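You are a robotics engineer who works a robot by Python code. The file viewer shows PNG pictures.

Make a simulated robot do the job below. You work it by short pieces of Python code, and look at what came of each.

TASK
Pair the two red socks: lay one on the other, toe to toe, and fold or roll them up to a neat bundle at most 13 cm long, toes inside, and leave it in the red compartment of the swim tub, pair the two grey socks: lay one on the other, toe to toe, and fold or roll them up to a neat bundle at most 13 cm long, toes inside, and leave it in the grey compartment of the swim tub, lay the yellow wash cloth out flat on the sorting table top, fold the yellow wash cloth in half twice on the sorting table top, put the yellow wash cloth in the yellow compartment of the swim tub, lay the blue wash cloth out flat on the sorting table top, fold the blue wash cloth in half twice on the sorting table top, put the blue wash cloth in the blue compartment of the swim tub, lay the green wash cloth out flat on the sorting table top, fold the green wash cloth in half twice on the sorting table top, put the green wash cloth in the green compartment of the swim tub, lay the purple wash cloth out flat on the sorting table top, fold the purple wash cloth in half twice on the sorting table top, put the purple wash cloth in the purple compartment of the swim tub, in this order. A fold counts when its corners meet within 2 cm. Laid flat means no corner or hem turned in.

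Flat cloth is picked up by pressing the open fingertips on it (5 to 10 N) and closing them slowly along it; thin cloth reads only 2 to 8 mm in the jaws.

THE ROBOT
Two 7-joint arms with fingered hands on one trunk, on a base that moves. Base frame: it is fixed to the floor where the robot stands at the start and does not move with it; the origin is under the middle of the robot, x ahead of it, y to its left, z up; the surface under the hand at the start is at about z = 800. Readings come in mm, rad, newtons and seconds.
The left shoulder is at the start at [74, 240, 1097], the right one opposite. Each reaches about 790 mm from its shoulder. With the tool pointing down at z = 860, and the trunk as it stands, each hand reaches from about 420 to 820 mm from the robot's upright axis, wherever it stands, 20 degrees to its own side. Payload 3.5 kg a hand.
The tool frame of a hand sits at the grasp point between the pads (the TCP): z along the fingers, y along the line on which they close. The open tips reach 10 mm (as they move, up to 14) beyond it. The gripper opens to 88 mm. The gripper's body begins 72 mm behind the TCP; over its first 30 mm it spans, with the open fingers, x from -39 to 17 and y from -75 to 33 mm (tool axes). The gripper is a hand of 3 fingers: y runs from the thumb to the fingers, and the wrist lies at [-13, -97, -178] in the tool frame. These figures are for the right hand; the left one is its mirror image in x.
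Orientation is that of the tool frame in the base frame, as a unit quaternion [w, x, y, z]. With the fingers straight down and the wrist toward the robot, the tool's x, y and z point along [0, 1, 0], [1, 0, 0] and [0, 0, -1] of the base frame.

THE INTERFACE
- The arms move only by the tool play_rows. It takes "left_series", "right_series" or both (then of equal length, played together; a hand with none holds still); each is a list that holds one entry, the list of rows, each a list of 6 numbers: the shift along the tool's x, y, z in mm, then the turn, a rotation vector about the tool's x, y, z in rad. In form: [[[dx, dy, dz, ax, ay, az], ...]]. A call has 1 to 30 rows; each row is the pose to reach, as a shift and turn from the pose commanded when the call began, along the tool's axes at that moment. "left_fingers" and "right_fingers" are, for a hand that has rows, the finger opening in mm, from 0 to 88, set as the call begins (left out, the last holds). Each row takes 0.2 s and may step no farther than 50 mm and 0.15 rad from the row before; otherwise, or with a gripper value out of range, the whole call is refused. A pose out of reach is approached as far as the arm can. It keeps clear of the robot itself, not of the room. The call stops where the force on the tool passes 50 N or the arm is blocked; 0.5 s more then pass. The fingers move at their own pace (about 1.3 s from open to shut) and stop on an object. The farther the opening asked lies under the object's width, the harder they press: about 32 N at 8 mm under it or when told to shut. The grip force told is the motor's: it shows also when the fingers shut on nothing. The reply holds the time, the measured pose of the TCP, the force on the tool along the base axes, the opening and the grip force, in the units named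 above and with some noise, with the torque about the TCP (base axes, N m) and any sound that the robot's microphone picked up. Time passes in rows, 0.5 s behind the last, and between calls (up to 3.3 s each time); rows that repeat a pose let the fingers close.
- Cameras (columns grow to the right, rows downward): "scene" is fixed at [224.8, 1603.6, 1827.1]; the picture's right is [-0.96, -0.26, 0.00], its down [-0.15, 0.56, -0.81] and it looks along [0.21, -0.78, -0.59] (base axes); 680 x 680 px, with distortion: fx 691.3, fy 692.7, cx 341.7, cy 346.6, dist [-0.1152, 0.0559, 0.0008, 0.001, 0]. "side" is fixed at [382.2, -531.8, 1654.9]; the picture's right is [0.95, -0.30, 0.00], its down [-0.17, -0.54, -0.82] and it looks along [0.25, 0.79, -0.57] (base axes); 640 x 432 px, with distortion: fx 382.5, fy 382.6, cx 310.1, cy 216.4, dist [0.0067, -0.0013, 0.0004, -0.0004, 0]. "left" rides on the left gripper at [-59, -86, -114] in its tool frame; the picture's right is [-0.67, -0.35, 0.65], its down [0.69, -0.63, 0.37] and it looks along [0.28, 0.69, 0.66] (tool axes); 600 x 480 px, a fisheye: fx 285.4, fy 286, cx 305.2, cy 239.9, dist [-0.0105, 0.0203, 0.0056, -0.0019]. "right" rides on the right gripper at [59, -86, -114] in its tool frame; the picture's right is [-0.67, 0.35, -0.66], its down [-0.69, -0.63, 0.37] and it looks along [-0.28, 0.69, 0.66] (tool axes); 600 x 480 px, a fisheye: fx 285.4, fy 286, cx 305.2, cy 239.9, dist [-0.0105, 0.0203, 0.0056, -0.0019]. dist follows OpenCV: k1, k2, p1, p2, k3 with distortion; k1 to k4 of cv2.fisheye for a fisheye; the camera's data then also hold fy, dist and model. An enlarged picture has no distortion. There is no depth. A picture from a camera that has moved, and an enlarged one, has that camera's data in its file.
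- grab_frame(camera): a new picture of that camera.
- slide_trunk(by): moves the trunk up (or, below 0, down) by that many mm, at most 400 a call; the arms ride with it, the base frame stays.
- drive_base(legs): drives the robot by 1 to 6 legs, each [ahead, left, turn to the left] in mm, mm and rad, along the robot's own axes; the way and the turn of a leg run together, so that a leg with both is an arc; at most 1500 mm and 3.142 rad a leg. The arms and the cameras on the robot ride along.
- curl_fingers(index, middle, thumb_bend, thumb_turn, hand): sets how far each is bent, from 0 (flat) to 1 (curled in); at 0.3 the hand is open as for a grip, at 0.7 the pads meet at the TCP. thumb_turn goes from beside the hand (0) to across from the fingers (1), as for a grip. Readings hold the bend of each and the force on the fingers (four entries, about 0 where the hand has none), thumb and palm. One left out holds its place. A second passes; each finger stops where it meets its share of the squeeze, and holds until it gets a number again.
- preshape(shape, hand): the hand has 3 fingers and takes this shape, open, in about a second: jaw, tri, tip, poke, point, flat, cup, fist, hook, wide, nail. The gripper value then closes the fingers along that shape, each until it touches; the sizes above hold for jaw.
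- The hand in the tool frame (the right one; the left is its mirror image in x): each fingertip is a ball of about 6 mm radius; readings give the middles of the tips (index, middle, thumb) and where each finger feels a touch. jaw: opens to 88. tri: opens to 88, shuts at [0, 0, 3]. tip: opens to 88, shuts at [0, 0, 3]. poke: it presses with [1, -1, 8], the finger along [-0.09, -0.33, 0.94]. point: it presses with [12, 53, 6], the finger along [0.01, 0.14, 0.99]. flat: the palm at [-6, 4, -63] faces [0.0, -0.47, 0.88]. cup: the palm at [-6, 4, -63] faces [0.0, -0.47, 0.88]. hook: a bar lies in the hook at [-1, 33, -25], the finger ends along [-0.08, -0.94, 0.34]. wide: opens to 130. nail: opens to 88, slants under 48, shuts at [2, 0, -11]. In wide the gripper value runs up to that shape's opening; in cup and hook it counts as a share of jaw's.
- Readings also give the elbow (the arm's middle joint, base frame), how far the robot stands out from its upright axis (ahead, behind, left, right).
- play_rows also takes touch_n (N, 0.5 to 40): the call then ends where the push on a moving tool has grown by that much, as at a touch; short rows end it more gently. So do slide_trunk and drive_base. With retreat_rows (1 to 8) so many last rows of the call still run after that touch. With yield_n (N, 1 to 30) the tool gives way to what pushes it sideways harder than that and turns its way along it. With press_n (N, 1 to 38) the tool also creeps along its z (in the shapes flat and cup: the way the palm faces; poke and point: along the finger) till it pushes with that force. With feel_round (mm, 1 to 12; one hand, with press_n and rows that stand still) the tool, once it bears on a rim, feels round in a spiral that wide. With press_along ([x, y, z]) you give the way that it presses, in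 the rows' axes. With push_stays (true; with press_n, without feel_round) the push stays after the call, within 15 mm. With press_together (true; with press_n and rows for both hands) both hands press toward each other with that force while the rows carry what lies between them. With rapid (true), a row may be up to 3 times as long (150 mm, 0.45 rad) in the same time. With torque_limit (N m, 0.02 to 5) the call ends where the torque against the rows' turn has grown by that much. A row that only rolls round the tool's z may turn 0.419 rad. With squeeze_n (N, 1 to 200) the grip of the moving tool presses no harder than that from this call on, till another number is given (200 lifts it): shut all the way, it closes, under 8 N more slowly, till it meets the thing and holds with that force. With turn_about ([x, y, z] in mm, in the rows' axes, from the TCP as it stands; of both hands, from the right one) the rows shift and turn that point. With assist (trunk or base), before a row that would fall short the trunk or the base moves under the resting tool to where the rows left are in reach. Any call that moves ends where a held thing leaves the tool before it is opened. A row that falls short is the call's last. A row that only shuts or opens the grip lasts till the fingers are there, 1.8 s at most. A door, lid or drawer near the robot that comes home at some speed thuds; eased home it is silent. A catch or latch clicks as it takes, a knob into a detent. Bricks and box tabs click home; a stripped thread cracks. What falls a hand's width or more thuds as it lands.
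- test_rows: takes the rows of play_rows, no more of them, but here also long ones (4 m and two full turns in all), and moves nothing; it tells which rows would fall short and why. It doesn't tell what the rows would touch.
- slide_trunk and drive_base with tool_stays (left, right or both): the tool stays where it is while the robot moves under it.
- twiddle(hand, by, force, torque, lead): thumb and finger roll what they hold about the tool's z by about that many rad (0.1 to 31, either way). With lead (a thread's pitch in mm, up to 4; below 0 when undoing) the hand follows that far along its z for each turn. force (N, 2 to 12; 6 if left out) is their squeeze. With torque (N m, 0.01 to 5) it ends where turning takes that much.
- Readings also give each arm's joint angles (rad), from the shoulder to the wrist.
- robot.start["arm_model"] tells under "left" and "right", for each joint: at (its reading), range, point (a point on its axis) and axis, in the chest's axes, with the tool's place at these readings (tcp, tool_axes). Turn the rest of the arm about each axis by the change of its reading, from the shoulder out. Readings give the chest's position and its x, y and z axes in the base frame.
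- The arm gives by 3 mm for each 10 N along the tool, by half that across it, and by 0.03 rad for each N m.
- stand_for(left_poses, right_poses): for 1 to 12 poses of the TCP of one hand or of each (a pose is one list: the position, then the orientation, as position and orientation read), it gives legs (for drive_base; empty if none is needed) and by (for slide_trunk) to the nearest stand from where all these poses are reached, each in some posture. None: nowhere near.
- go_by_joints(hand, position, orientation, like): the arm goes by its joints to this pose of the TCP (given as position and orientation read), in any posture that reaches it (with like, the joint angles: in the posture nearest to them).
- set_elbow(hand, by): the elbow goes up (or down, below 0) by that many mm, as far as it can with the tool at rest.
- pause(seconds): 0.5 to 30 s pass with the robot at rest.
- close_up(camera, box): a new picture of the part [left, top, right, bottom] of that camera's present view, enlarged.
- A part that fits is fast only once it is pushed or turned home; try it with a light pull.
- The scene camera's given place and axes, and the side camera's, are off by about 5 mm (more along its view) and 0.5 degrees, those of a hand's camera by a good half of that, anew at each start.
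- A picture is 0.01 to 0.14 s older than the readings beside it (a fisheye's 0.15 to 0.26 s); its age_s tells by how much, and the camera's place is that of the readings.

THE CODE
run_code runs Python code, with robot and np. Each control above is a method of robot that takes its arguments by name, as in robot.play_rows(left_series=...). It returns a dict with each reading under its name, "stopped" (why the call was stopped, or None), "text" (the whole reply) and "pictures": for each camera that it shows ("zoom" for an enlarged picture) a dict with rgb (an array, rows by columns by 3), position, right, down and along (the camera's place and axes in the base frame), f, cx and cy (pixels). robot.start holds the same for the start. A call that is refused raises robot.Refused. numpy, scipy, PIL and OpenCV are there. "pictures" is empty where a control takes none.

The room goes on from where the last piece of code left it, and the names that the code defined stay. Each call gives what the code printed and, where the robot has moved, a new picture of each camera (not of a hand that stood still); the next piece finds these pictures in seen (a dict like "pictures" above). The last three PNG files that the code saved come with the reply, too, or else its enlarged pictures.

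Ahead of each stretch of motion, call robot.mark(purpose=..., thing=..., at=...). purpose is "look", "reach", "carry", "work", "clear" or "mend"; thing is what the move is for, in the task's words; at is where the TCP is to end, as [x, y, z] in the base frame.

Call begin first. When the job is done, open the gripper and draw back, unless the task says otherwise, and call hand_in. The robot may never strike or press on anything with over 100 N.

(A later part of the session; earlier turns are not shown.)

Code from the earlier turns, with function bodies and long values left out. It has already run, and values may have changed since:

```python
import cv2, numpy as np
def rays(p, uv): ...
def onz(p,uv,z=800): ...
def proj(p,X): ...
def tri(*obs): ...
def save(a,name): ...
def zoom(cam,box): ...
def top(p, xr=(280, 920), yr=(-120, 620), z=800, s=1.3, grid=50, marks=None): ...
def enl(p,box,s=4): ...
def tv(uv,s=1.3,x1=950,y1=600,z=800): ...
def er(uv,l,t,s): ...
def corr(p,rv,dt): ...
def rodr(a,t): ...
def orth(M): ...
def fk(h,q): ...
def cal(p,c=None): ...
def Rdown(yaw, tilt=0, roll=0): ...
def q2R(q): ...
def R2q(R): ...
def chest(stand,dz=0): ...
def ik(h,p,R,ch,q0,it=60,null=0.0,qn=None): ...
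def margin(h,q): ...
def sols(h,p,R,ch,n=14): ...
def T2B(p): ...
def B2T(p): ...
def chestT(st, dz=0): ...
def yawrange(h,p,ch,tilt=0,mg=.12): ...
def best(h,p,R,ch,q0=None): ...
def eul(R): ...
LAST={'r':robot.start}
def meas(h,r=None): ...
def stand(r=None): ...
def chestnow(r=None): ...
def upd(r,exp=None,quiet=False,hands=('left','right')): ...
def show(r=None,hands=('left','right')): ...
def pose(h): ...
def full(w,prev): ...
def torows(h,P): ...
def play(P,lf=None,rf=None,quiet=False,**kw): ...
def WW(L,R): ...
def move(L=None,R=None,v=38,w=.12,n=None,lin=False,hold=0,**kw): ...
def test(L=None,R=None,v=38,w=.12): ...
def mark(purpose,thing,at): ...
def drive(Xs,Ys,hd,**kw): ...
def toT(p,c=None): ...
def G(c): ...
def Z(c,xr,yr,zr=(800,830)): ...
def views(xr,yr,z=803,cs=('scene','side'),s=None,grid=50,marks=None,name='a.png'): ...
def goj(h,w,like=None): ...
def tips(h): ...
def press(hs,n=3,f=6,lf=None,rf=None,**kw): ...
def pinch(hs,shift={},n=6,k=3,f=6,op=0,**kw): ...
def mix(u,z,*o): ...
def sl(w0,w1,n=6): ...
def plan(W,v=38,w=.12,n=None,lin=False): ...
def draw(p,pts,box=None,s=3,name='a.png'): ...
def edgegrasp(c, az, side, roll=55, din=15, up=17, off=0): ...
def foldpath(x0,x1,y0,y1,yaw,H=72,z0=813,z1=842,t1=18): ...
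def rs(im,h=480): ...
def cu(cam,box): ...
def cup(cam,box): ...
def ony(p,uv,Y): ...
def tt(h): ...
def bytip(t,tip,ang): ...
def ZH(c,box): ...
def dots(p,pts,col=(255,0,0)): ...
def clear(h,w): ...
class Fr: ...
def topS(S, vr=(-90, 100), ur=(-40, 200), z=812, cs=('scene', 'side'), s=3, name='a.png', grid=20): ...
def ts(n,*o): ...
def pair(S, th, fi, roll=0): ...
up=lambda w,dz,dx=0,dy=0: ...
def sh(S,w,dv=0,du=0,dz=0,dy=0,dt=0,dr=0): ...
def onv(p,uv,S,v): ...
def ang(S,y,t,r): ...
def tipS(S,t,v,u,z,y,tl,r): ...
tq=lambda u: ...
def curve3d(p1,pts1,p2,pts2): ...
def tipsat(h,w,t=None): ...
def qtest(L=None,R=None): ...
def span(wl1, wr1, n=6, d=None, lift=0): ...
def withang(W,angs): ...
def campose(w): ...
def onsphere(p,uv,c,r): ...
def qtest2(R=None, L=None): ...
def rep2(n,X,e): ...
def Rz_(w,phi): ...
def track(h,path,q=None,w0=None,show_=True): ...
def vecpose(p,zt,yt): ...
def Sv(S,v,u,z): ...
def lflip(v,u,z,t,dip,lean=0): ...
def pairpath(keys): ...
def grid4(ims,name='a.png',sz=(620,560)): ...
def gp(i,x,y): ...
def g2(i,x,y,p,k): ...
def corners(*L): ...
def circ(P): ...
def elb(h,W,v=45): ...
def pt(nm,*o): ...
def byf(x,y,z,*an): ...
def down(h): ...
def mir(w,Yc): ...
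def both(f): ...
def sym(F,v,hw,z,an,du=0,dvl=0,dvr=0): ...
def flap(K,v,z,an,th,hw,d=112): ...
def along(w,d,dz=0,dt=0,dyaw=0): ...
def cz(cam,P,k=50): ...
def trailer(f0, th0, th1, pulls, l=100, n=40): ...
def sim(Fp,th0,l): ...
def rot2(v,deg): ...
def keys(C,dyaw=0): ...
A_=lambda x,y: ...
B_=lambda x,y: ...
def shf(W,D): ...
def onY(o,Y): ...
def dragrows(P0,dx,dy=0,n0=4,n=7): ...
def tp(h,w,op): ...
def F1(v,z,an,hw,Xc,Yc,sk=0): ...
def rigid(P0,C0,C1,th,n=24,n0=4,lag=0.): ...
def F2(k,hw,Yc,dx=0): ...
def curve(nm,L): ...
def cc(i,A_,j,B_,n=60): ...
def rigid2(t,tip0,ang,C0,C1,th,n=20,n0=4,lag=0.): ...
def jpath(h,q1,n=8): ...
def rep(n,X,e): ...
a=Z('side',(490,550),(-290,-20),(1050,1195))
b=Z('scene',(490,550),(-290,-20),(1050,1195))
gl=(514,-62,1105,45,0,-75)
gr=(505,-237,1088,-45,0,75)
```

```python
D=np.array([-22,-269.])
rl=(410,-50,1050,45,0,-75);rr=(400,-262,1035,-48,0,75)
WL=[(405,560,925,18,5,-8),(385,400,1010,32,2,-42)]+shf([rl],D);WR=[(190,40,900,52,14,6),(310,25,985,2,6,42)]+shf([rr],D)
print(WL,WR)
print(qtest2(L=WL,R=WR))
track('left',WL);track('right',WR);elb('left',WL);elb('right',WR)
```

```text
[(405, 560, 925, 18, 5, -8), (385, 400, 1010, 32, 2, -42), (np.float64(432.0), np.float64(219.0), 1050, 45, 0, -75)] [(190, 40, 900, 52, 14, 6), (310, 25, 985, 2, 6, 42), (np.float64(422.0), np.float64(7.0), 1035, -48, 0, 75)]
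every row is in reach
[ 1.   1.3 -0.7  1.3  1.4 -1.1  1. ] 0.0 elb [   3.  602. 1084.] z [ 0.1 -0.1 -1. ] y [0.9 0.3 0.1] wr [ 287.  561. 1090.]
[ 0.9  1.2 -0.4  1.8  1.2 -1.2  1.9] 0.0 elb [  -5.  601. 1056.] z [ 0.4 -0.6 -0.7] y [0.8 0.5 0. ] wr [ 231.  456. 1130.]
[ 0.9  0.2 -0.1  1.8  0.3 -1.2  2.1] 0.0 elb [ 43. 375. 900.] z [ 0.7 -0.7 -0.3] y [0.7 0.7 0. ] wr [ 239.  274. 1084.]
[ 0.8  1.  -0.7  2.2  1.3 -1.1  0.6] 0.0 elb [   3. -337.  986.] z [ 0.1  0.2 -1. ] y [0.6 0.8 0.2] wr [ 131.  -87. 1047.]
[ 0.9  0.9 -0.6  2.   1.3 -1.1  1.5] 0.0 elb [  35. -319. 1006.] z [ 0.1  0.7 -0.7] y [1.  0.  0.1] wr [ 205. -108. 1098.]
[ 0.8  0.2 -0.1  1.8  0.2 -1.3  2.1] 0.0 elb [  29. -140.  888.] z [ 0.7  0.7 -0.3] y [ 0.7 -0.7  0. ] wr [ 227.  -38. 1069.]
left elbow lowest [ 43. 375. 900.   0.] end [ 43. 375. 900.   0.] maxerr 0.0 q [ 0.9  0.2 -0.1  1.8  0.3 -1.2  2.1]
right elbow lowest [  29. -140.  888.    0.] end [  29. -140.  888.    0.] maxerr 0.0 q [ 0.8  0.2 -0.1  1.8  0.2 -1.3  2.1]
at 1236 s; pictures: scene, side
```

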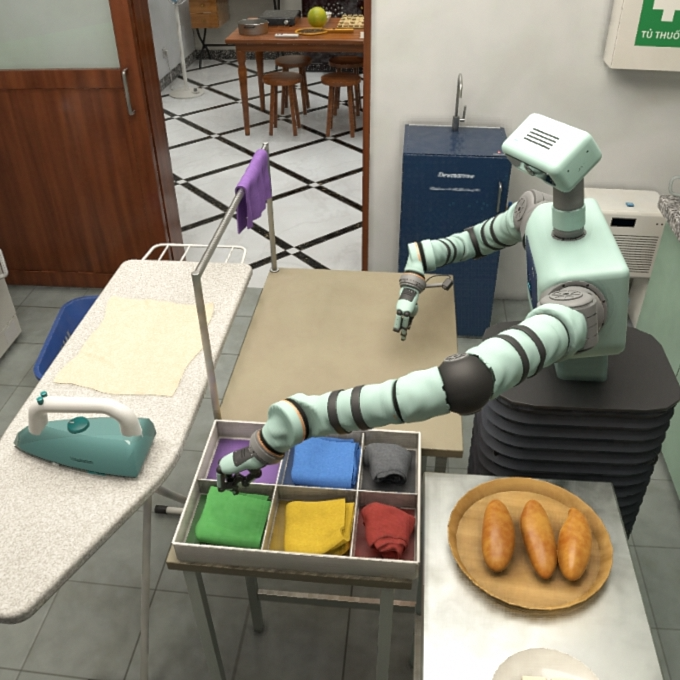

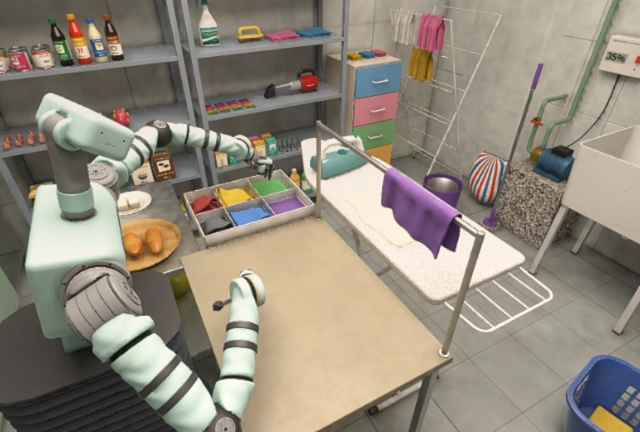

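```python
mark('reach','purple wash cloth',(440,-55,1055))
r=drive(-270,-150,0)
for h in ('left','right'):
    r=robot.preshape(shape='jaw',hand=h);LAST['r']=r
show()
rl=(452,-46,1055,45,0,-75);rr=(443,-248,1038,-48,0,75)
WL=[(392,270,925,22,5,-14),(385,110,1005,34,2,-48),(410,-15,1045,44,0,-72),rl];WR=[(170,-228,900,52,14,6),(280,-245,980,2,6,42),(385,-255,1028,-42,0,72),rr]
print(qtest2(L=WL,R=WR));elb('left',WL);elb('right',WR);print(B2T(r['left_elbow']),B2T(r['right_elbow']))
```

```text
t 1237.8 stopped: None
  L [398.2 329.2 882.5] [15.5  5.2  0.2] F [-0.  -0.1  0.2] open 0.0 grip 0.0 q [ 1.6  1.3 -1.8  1.2  1.6 -0.6  0.9]
  R [ 116.8 -215.7  855.3] [70.4 16.3  0.2] F [-0.9  0.2 -0.2] open 0.0 grip 0.1 q [ 0.5  0.9 -0.6  2.3  1.4 -1.1  0.1]
stand [-268.  -143.     0.4]
t 1239.8 stopped: None
  L [397.8 330.2 882. ] [15.5  5.2  0. ] F [ 0.1 -0.7 -0.1] open 87.7 grip 0.1 q [ 1.6  1.3 -1.8  1.2  1.6 -0.6  0.9]
  R [ 117.8 -215.3  855.4] [70.4 16.2  0.1] F [-0.1  0.  -0.2] open 80.8 grip 0.0 q [ 0.5  0.9 -0.6  2.3  1.4 -1.1  0.1]
every row is in reach
left elbow lowest [ 21. 132. 904.   0.] end [ 45. 108. 926.   0.] maxerr 0.0 q [ 1.   0.2 -0.1  1.6  0.3 -1.1  2. ]
right elbow lowest [  -1. -437.  884.    0.] end [  33. -392.  909.    0.] maxerr 0.0 q [ 0.9  0.2 -0.1  1.6  0.2 -1.1  2.1]
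[  15.7  313.2 1157.6] [ -73.9 -587.2  926.5]
at 1240 s; pictures: scene, right, left, side
```

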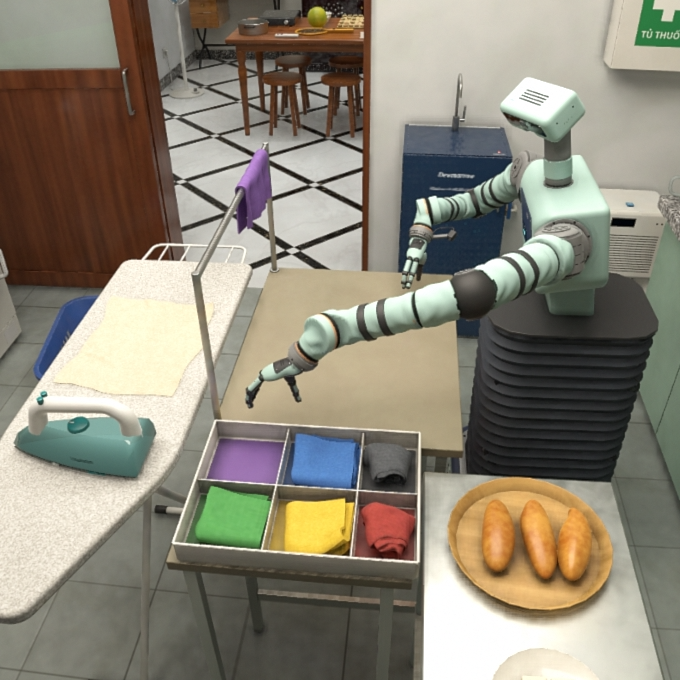

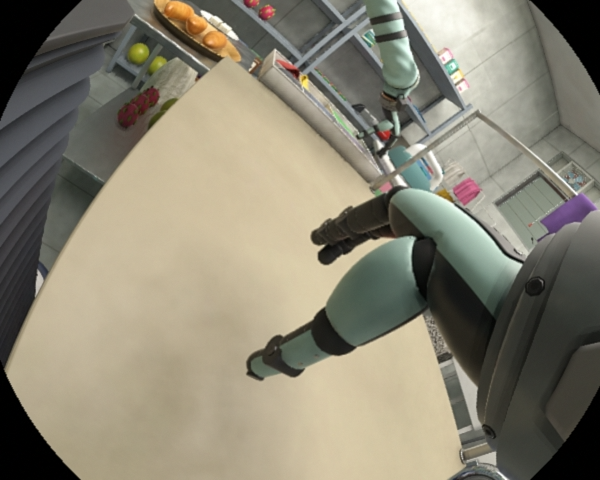

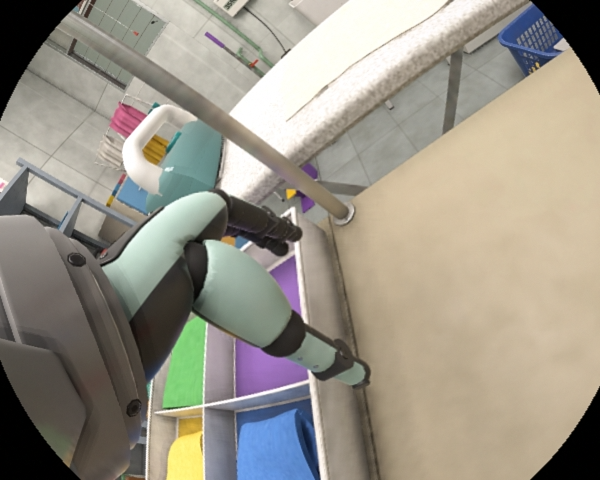

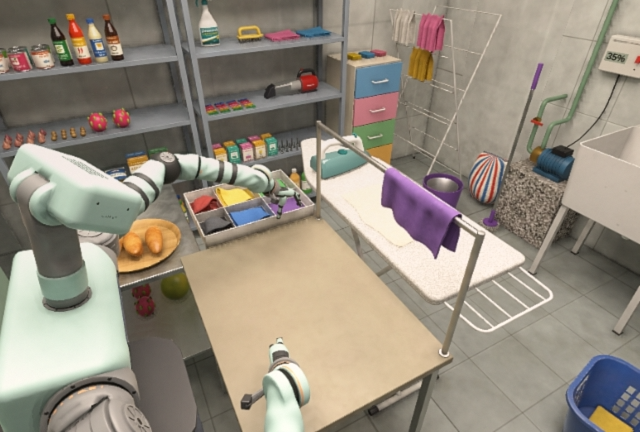

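```python
r=move(L=WL,R=WR,lf=32,rf=32,v=42,w=.13,hold=1)
print(B2T(r['left_elbow']),B2T(r['right_elbow']))
a=cz('left',(514,-60,1100),75);b=cz('right',(505,-238,1085),75);c=Z('side',(440,550),(-290,-20),(1030,1195));d=Z('scene',(440,550),(-290,-20),(1030,1195))
grid4([a,b,c,d]);KS=[min(620/p['rgb'].shape[1],560/p['rgb'].shape[0]) for p in (a,b,c,d)]
```

```text
t 1245.1 stopped: None
  L [ 449.5  -43.7 1056. ] [ 44.8   0.  -74.9] F [0.  0.6 0.2] open 31.1 grip 0.0 q [ 1.2  0.7 -0.7  1.6  0.4 -1.1  2.8]
  R [ 443.5 -245.9 1038.5] [-47.8   0.3  75. ] F [-0.4 -0.3  0.8] open 31.4 grip 0.1 q [ 0.9  0.3 -0.2  1.6  0.2 -1.2  2.3]
  > left joints allow a turn about the tool's z of: [0.873, -2.094] | right joints allow a turn about the tool's z of: [1.571, -5.76]
[  71.1  221.1 1023.3] [  39.2 -423.   923.6]
k 0.933 (600, 600, 3)
k 0.933 (600, 600, 3)
k 0.969 (435, 640, 3)
k 0.824 (680, 680, 3)
at 1245 s; pictures: scene, right, left, side, a.png
```

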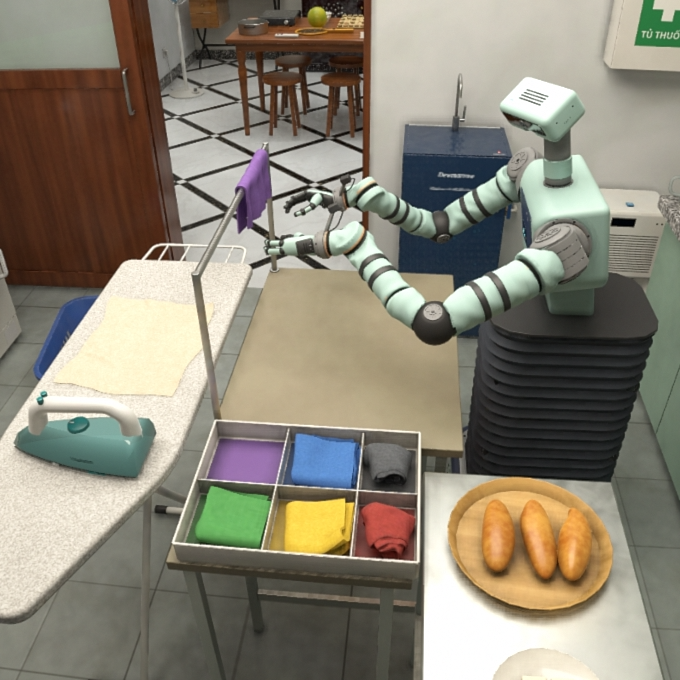

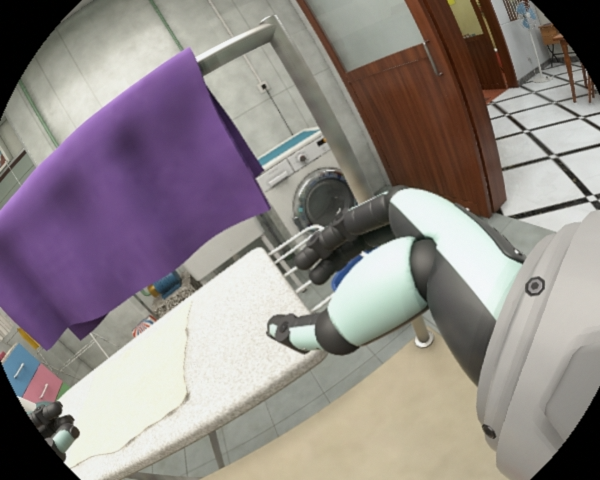

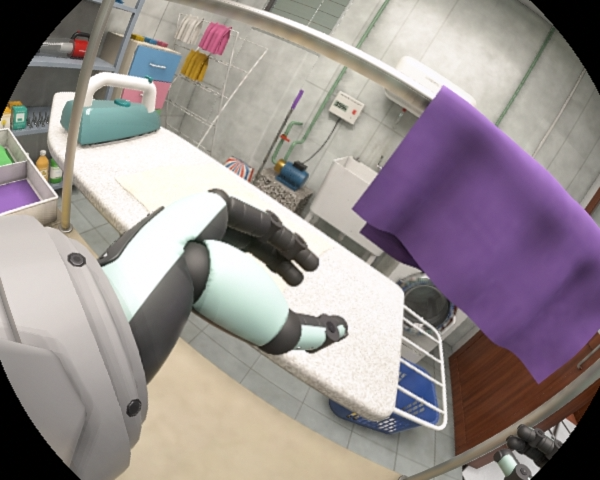

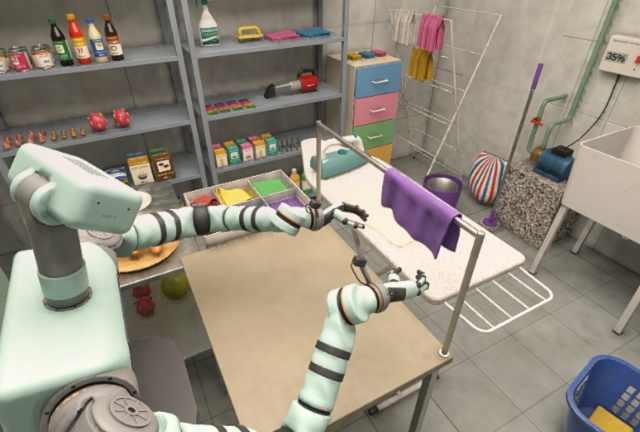

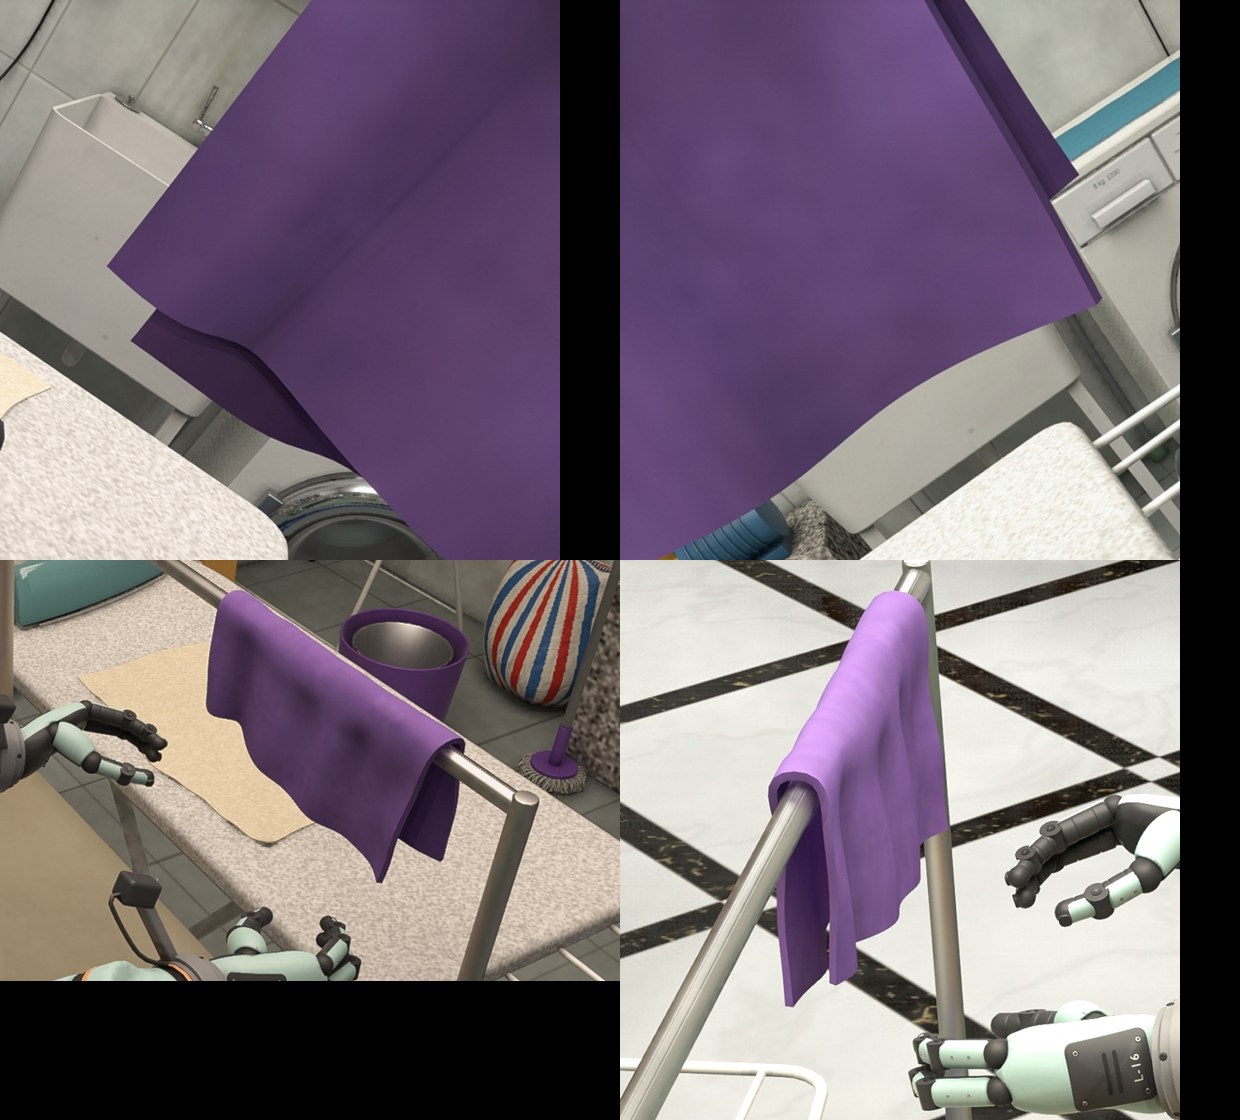

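```python
gl_=G('left');gr_=G('right')
NL=pt('NL',gp(0,107,266),gp(2,210,712),gp(3,836,985));NR=pt('NR',gp(1,1094,303),gp(2,379,882),gp(3,946,830),(gl_,(539,383)))
pt('FL',gp(0,131,341),gp(3,793,1005));pt('FR',gp(1,1078,175),gp(2,441,860))
pt('hem L1',gp(0,178,321),gp(3,856,974));pt('hem L2',gp(0,248,345),gp(2,240,722))
pt('hem R1',gp(1,925,383),gp(2,343,836))
print(tips('left'),tips('right'))
```

```text
NL [ 515.  -36. 1084.] [4.9, 5.3, 0.9]
NR [ 502. -263. 1067.] [1.9, 1.5, 2.0, 2.5]
FL [ 541.  -48. 1067.] [0.4, 0.4]
FR [ 537. -281. 1086.] [1.7, 1.7]
hem L1 [ 508.  -51. 1086.] [2.3, 2.3]
hem L2 [ 521.  -69. 1087.] [1.8, 1.8]
hem R1 [ 501. -223. 1076.] [4.3, 4.3]
[[ 468.1  -31.2 1060.1]
 [ 465.8  -28.5 1046.7]
 [ 435.3  -60.8 1055.2]] [[ 462.3 -259.2 1042.5]
 [ 458.5 -261.6 1029.9]
 [ 430.1 -227.  1037.7]]
at 1245 s; pictures: none, as the robot has not moved
```

```python
gl=(510,-58,1104,45,0,-75);gr=(504,-240,1090,-48,0,75)
mark('reach','purple wash cloth',gl)
r=move(L=[up(gl,-48,-18,3),up(gl,-38),gl],R=[up(gr,-50,-18,-2),up(gr,-40),gr],v=22,hold=1)
a=cz('left',(514,-60,1100),75);b=cz('right',(505,-238,1085),75);c=Z('side',(470,550),(-290,-20),(1050,1195));d=Z('scene',(470,550),(-290,-20),(1050,1195))
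grid4([a,b,c,d]);KS=[min(620/p['rgb'].shape[1],560/p['rgb'].shape[0]) for p in (a,b,c,d)];print(tips('left'),tips('right'))
```

```text
t 1247.3 stopped: None
  L [ 512.5  -59.3 1102.5] [ 44.8   0.  -74.9] F [-1.  -0.2 -0.4] open 31.1 grip 0.0 q [ 1.4  0.6 -0.7  1.3  0.5 -1.   2.5]
  R [ 504.2 -243.2 1088.2] [-47.8   0.3  75. ] F [ 0.4 -0.4 -0.7] open 31.4 grip 0.0 q [ 1.2  0.3 -0.2  1.3  0.3 -1.1  2.2]
  > left joints allow a turn about the tool's z of: [0.873, -1.396] | right joints allow a turn about the tool's z of: [1.571, -2.094]
k 0.933 (600, 600, 3)
k 0.933 (600, 600, 3)
k 0.969 (435, 640, 3)
k 0.824 (680, 680, 3)
[[ 531.1  -46.8 1106.6]
 [ 528.8  -44.1 1093.2]
 [ 498.3  -76.5 1101.7]] [[ 523.  -256.5 1092.2]
 [ 519.2 -258.9 1079.6]
 [ 490.8 -224.3 1087.5]]
at 1247 s; pictures: scene, right, left, side, a.png
```

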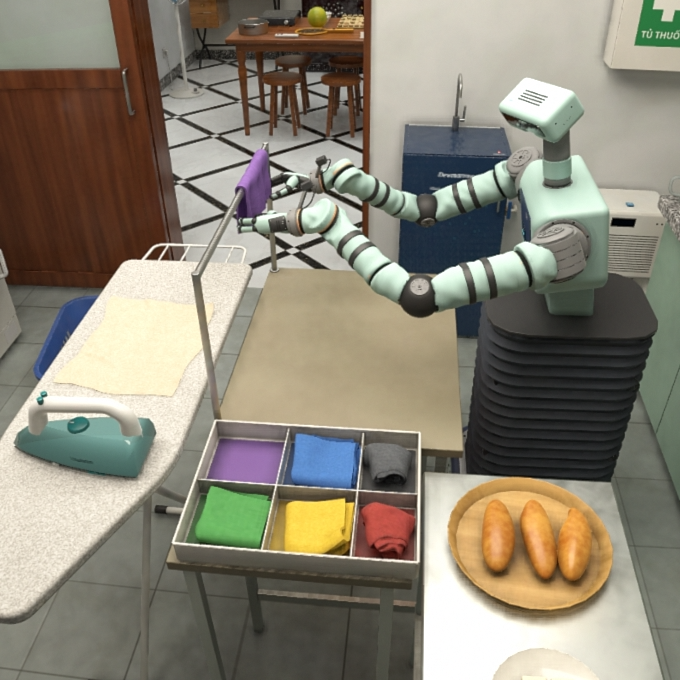

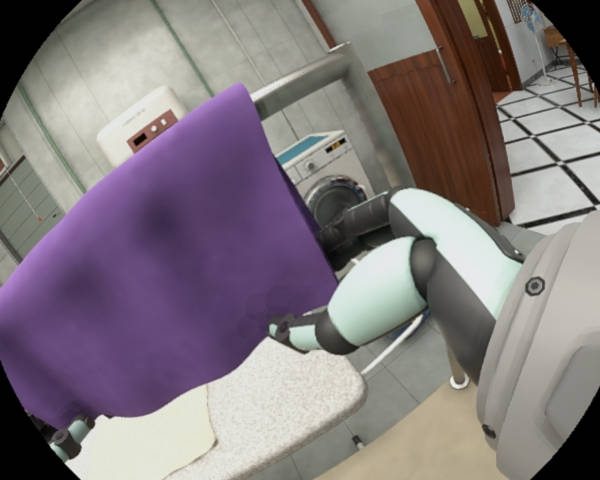

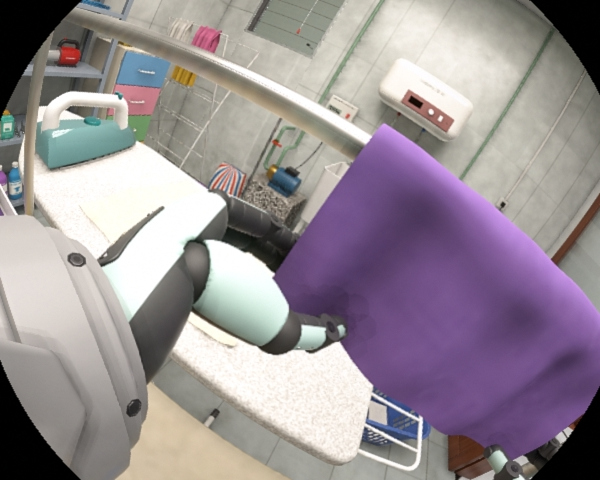

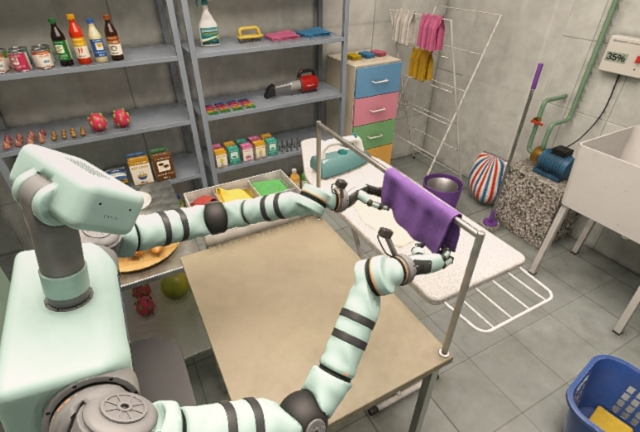

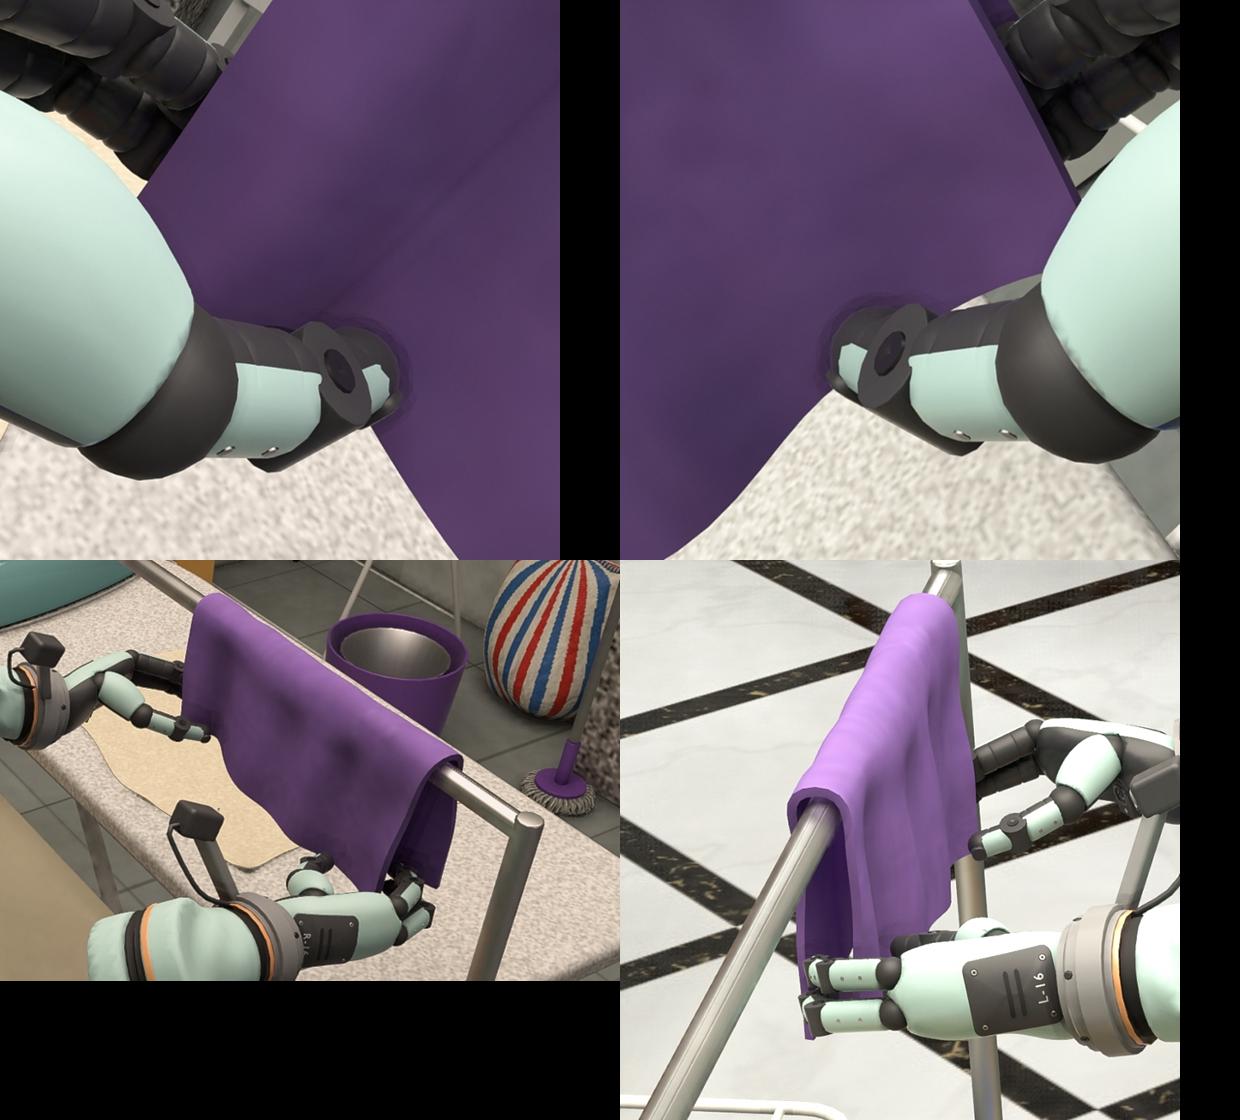

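```python
r=move(L=[gl],R=[up(gr,0,0,1)],lf=0,rf=0,n=2,hold=3)
a=cz('left',(514,-60,1100),75);b=cz('right',(505,-238,1085),75)
grid4([a,b])
Yc=-146
K=[(480,1110,(45,-2,-72),92),(400,1112,(44,-9,-64),93),(288,1095,(42,-18,-53),94)]
WL=[(k[0],Yc+k[3],k[1])+k[2] for k in K];WR=[mir(w,Yc) for w in WL];WR[0]=up(WR[0],-9,-4);WR[1]=up(WR[1],-3,-1)
print(qtest2(L=WL,R=WR));elb('left',WL);elb('right',WR);
```

```text
t 1248.8 stopped: None
  L [ 509.   -59.6 1105.3] [ 44.8   0.  -74.9] F [-0.6  0.6  0. ] open 0.1 grip 0.0 q [ 1.4  0.6 -0.7  1.3  0.5 -1.   2.5]
  R [ 502.6 -238.2 1091.1] [-47.8   0.3  75. ] F [0.3 0.8 0.3] open 0.0 grip 22.2 q [ 1.2  0.3 -0.2  1.3  0.3 -1.1  2.2]
  > left joints allow a turn about the tool's z of: [0.873, -1.396] | right joints allow a turn about the tool's z of: [1.571, -2.094]
k 0.933 (600, 600, 3)
k 0.933 (600, 600, 3)
every row is in reach
left elbow lowest [ 73. 115. 963.   0.] end [  62.  268. 1101.    0.] maxerr 0.0 q [ 1.4  1.  -0.7  2.1  1.5 -1.8  3. ]
right elbow lowest [  74. -400.  959.    0.] end [  63. -561. 1102.    1.] maxerr 1.4 q [ 1.4  1.  -0.7  2.1  1.5 -1.8  3. ]
at 1252 s; pictures: scene, right, left, side, a.png
```

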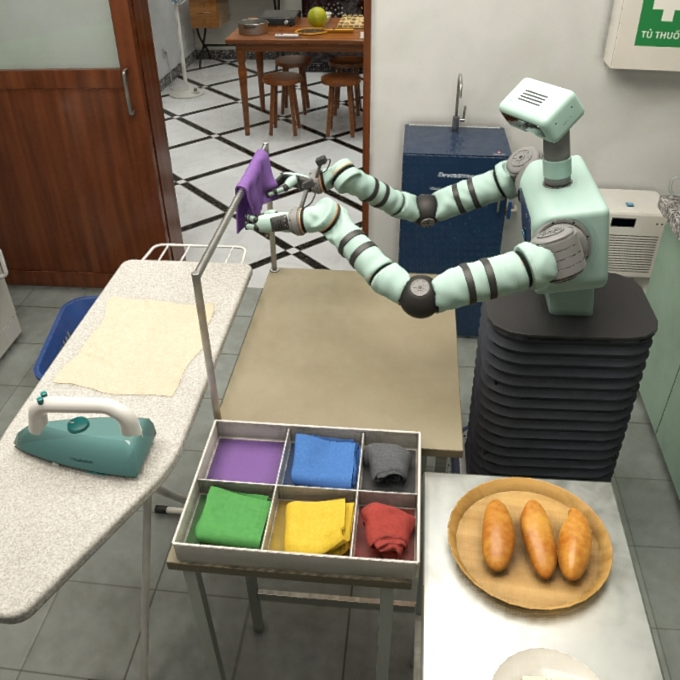

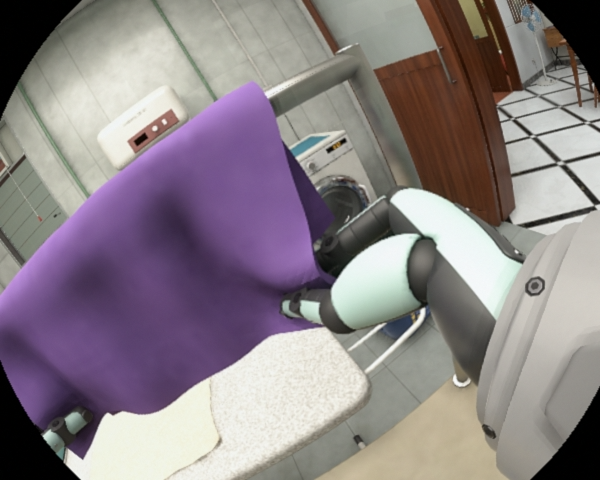

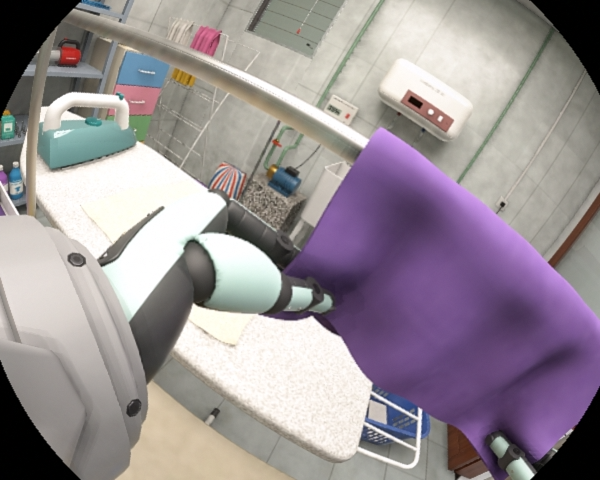

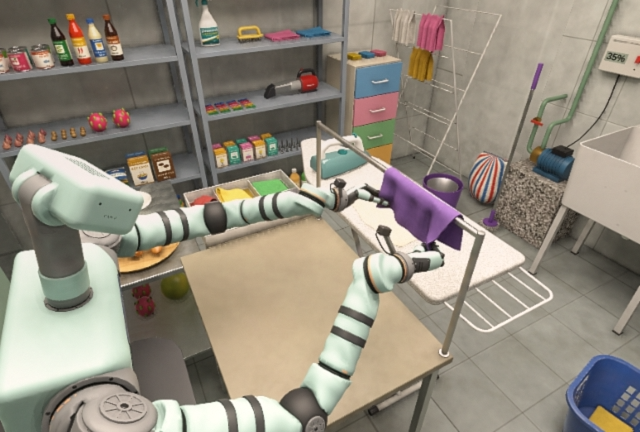

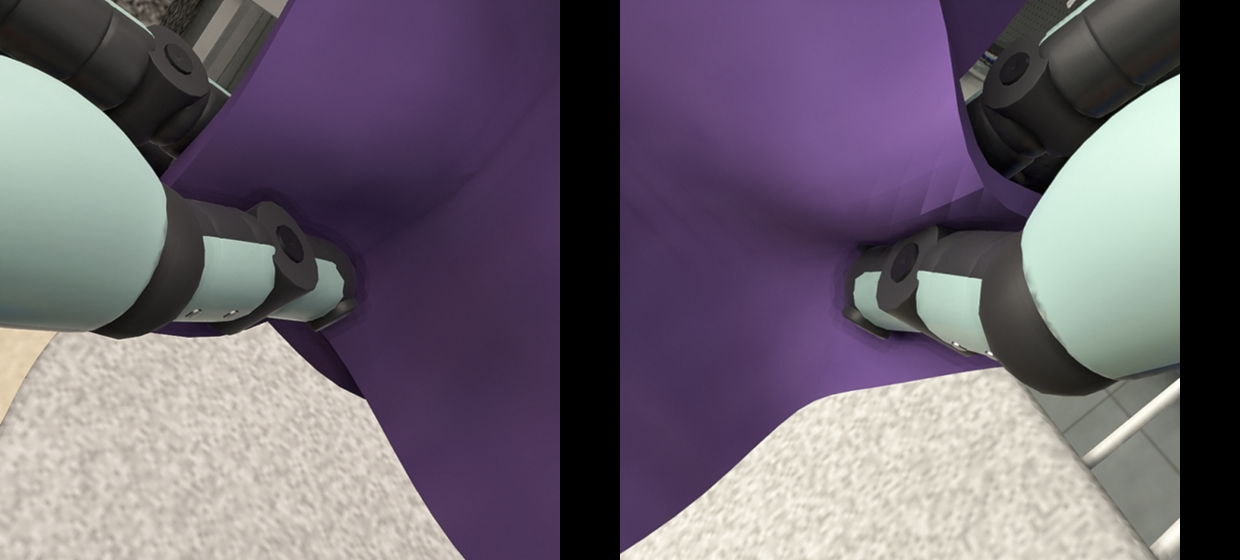

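```python
t=robot.test_rows(left_series=[[[0,0,0,0,0,0]]]);print({k:v for k,v in t.items() if 'grip' in k or 'open' in k})
K=[(478,1108,(45,-4,-70),91),(398,1100,(42,-18,-53),93)]
WL=[(k[0],Yc+k[3],k[1])+k[2] for k in K];WR=[mir(w,Yc) for w in WL];WR[0]=up(WR[0],-9,-4,-1)
mark('carry','purple wash cloth',WL[-1])
r=move(L=WL,R=WR,v=18)
a=G('left');b=G('right');c=Z('side',(370,550),(-290,-20),(1000,1195));d=Z('scene',(370,550),(-290,-20),(1000,1195))
grid4([a,b,c,d])
```

```text
{}
t 1254.4 stopped: None
  L [ 399.5  -50.9 1100.1] [ 42.1 -17.9 -53.3] F [ 0.5  0.8 -0.1] open 0.1 grip 32.0 q [ 1.4  0.7 -0.6  1.6  1.3 -1.7  2.6]
  R [ 398.4 -238.2 1100.1] [-41.9 -17.7  52.8] F [ 0.1  0.3 -0.9] open 0.0 grip 32.1 q [ 1.2  0.2  0.   1.6  1.  -2.1  2.3]
  > left joints allow a turn about the tool's z of: [1.396, -0.349] | right joints allow a turn about the tool's z of: [1.047, -3.142]
k 1.033 (480, 600, 3)
k 1.033 (480, 600, 3)
k 0.969 (435, 640, 3)
k 0.824 (680, 680, 3)
at 1256 s; pictures: scene, right, left, side, a.png
```

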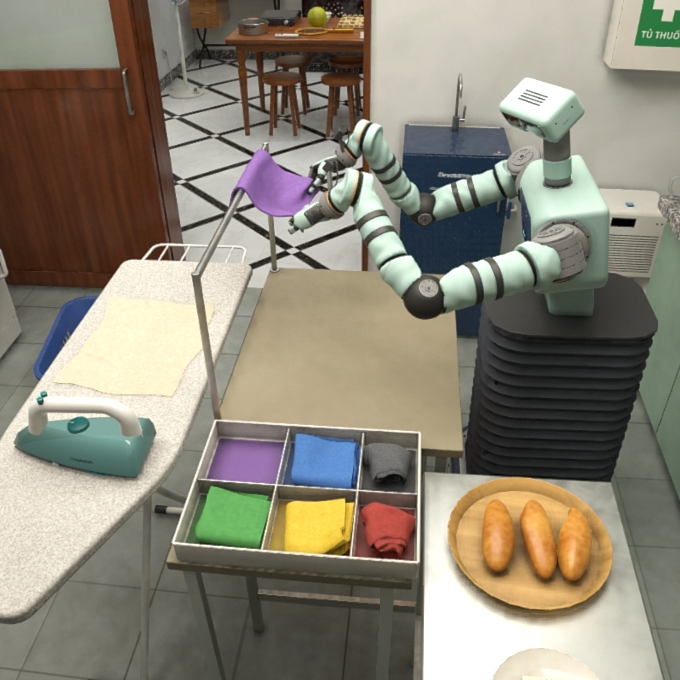

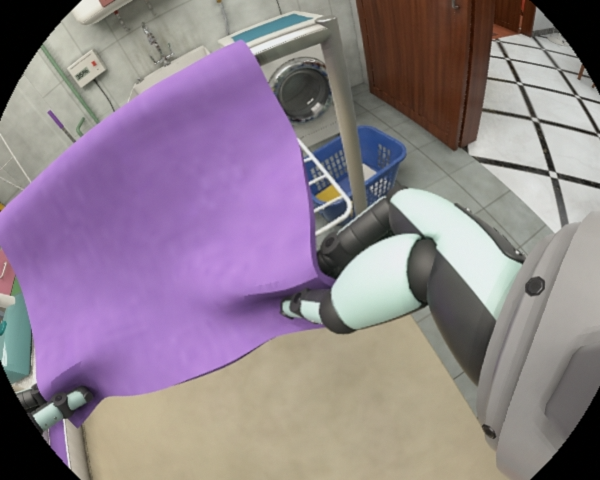

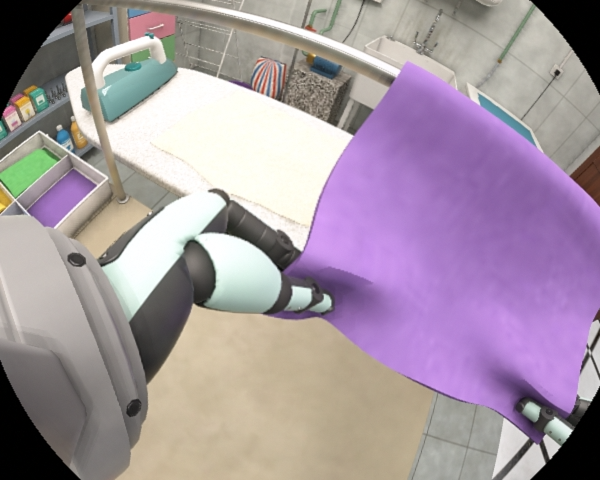

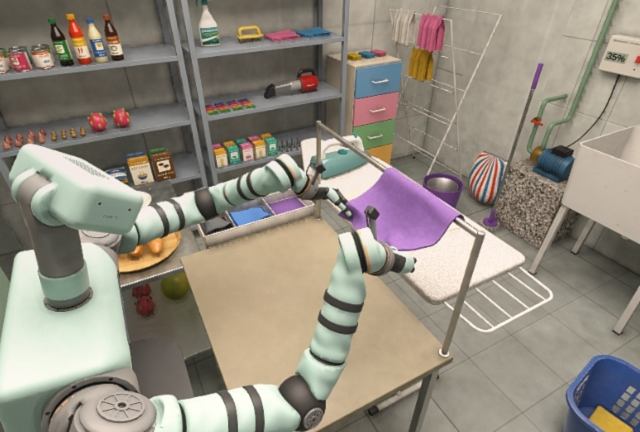

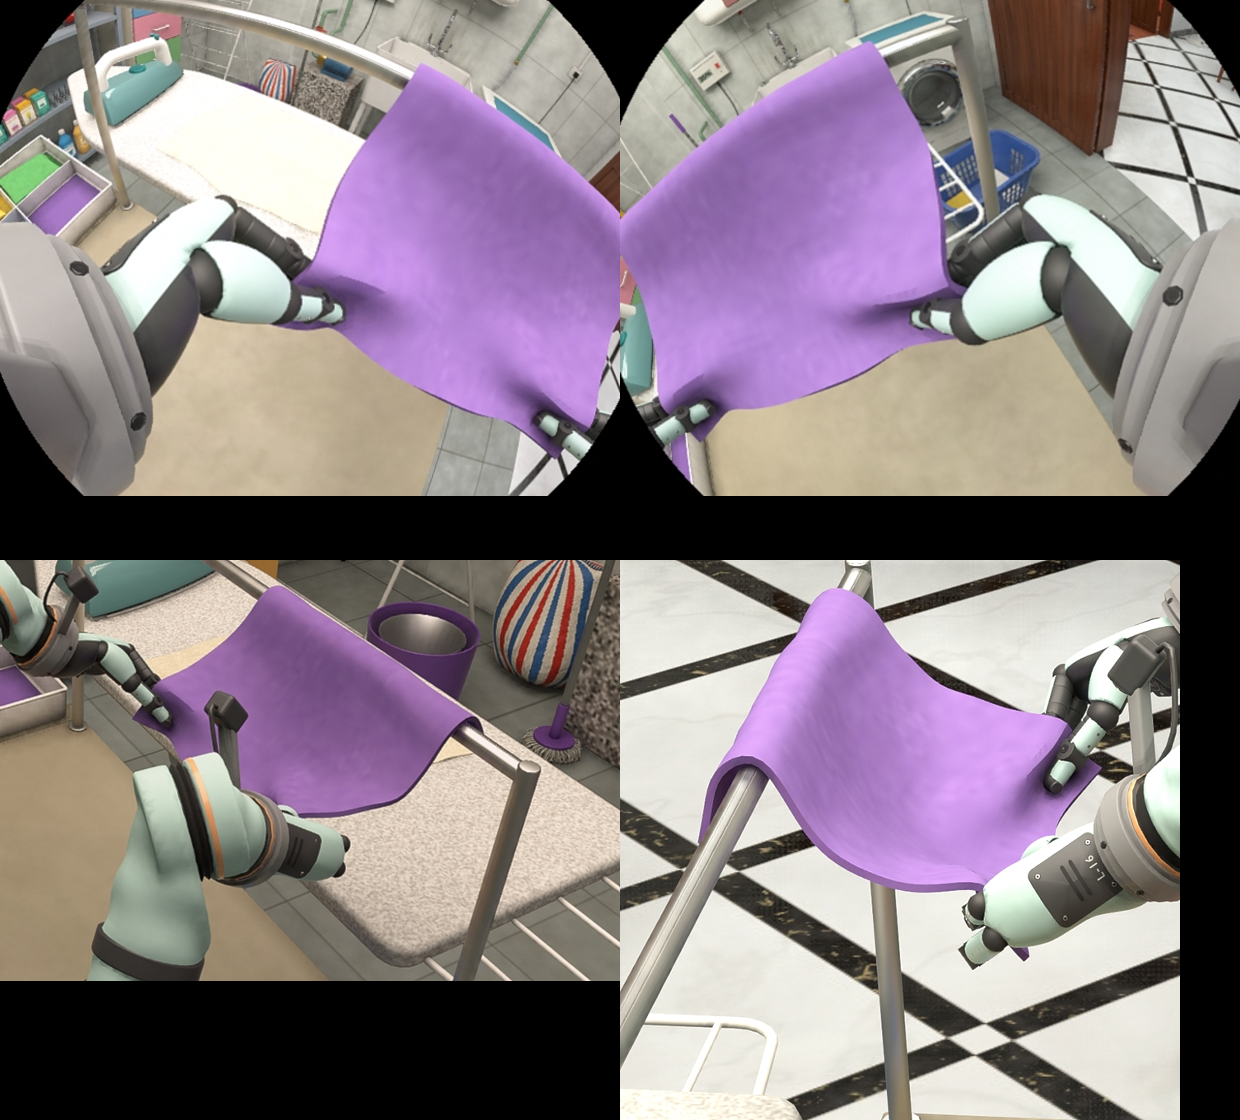

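```python
mark('carry','purple wash cloth',(288,-22,1100))
r=drive(-378,-114,0)
r=robot.pause(seconds=1.0);LAST['r']=r
a=G('left');b=G('right');c=Z('side',(230,400),(-260,20),(860,1130));d=Z('scene',(230,400),(-260,20),(860,1130))
grid4([a,b,c,d]);KS=[min(620/p['rgb'].shape[1],560/p['rgb'].shape[0]) for p in (a,b,c,d)]
```

```text
t 1259.1 stopped: None
  L [ 288.9  -28.2 1099.2] [ 41.3 -18.  -53.4] F [ 0.2 -0.6 -0.5] open 0.1 grip 31.9 q [ 1.4  0.7 -0.6  1.6  1.3 -1.7  2.6]
  R [ 285.  -213.  1099.4] [-42.5 -17.8  52.9] F [ 0.3  0.7 -0.7] open 0.0 grip 31.7 q [ 1.2  0.2  0.   1.6  1.  -2.1  2.3]
stand [-384.7 -115.9   -0.2]
k 1.033 (480, 600, 3)
k 1.033 (480, 600, 3)
k 0.969 (435, 640, 3)
k 0.824 (680, 680, 3)
at 1262 s; pictures: scene, right, left, side, a.png
```

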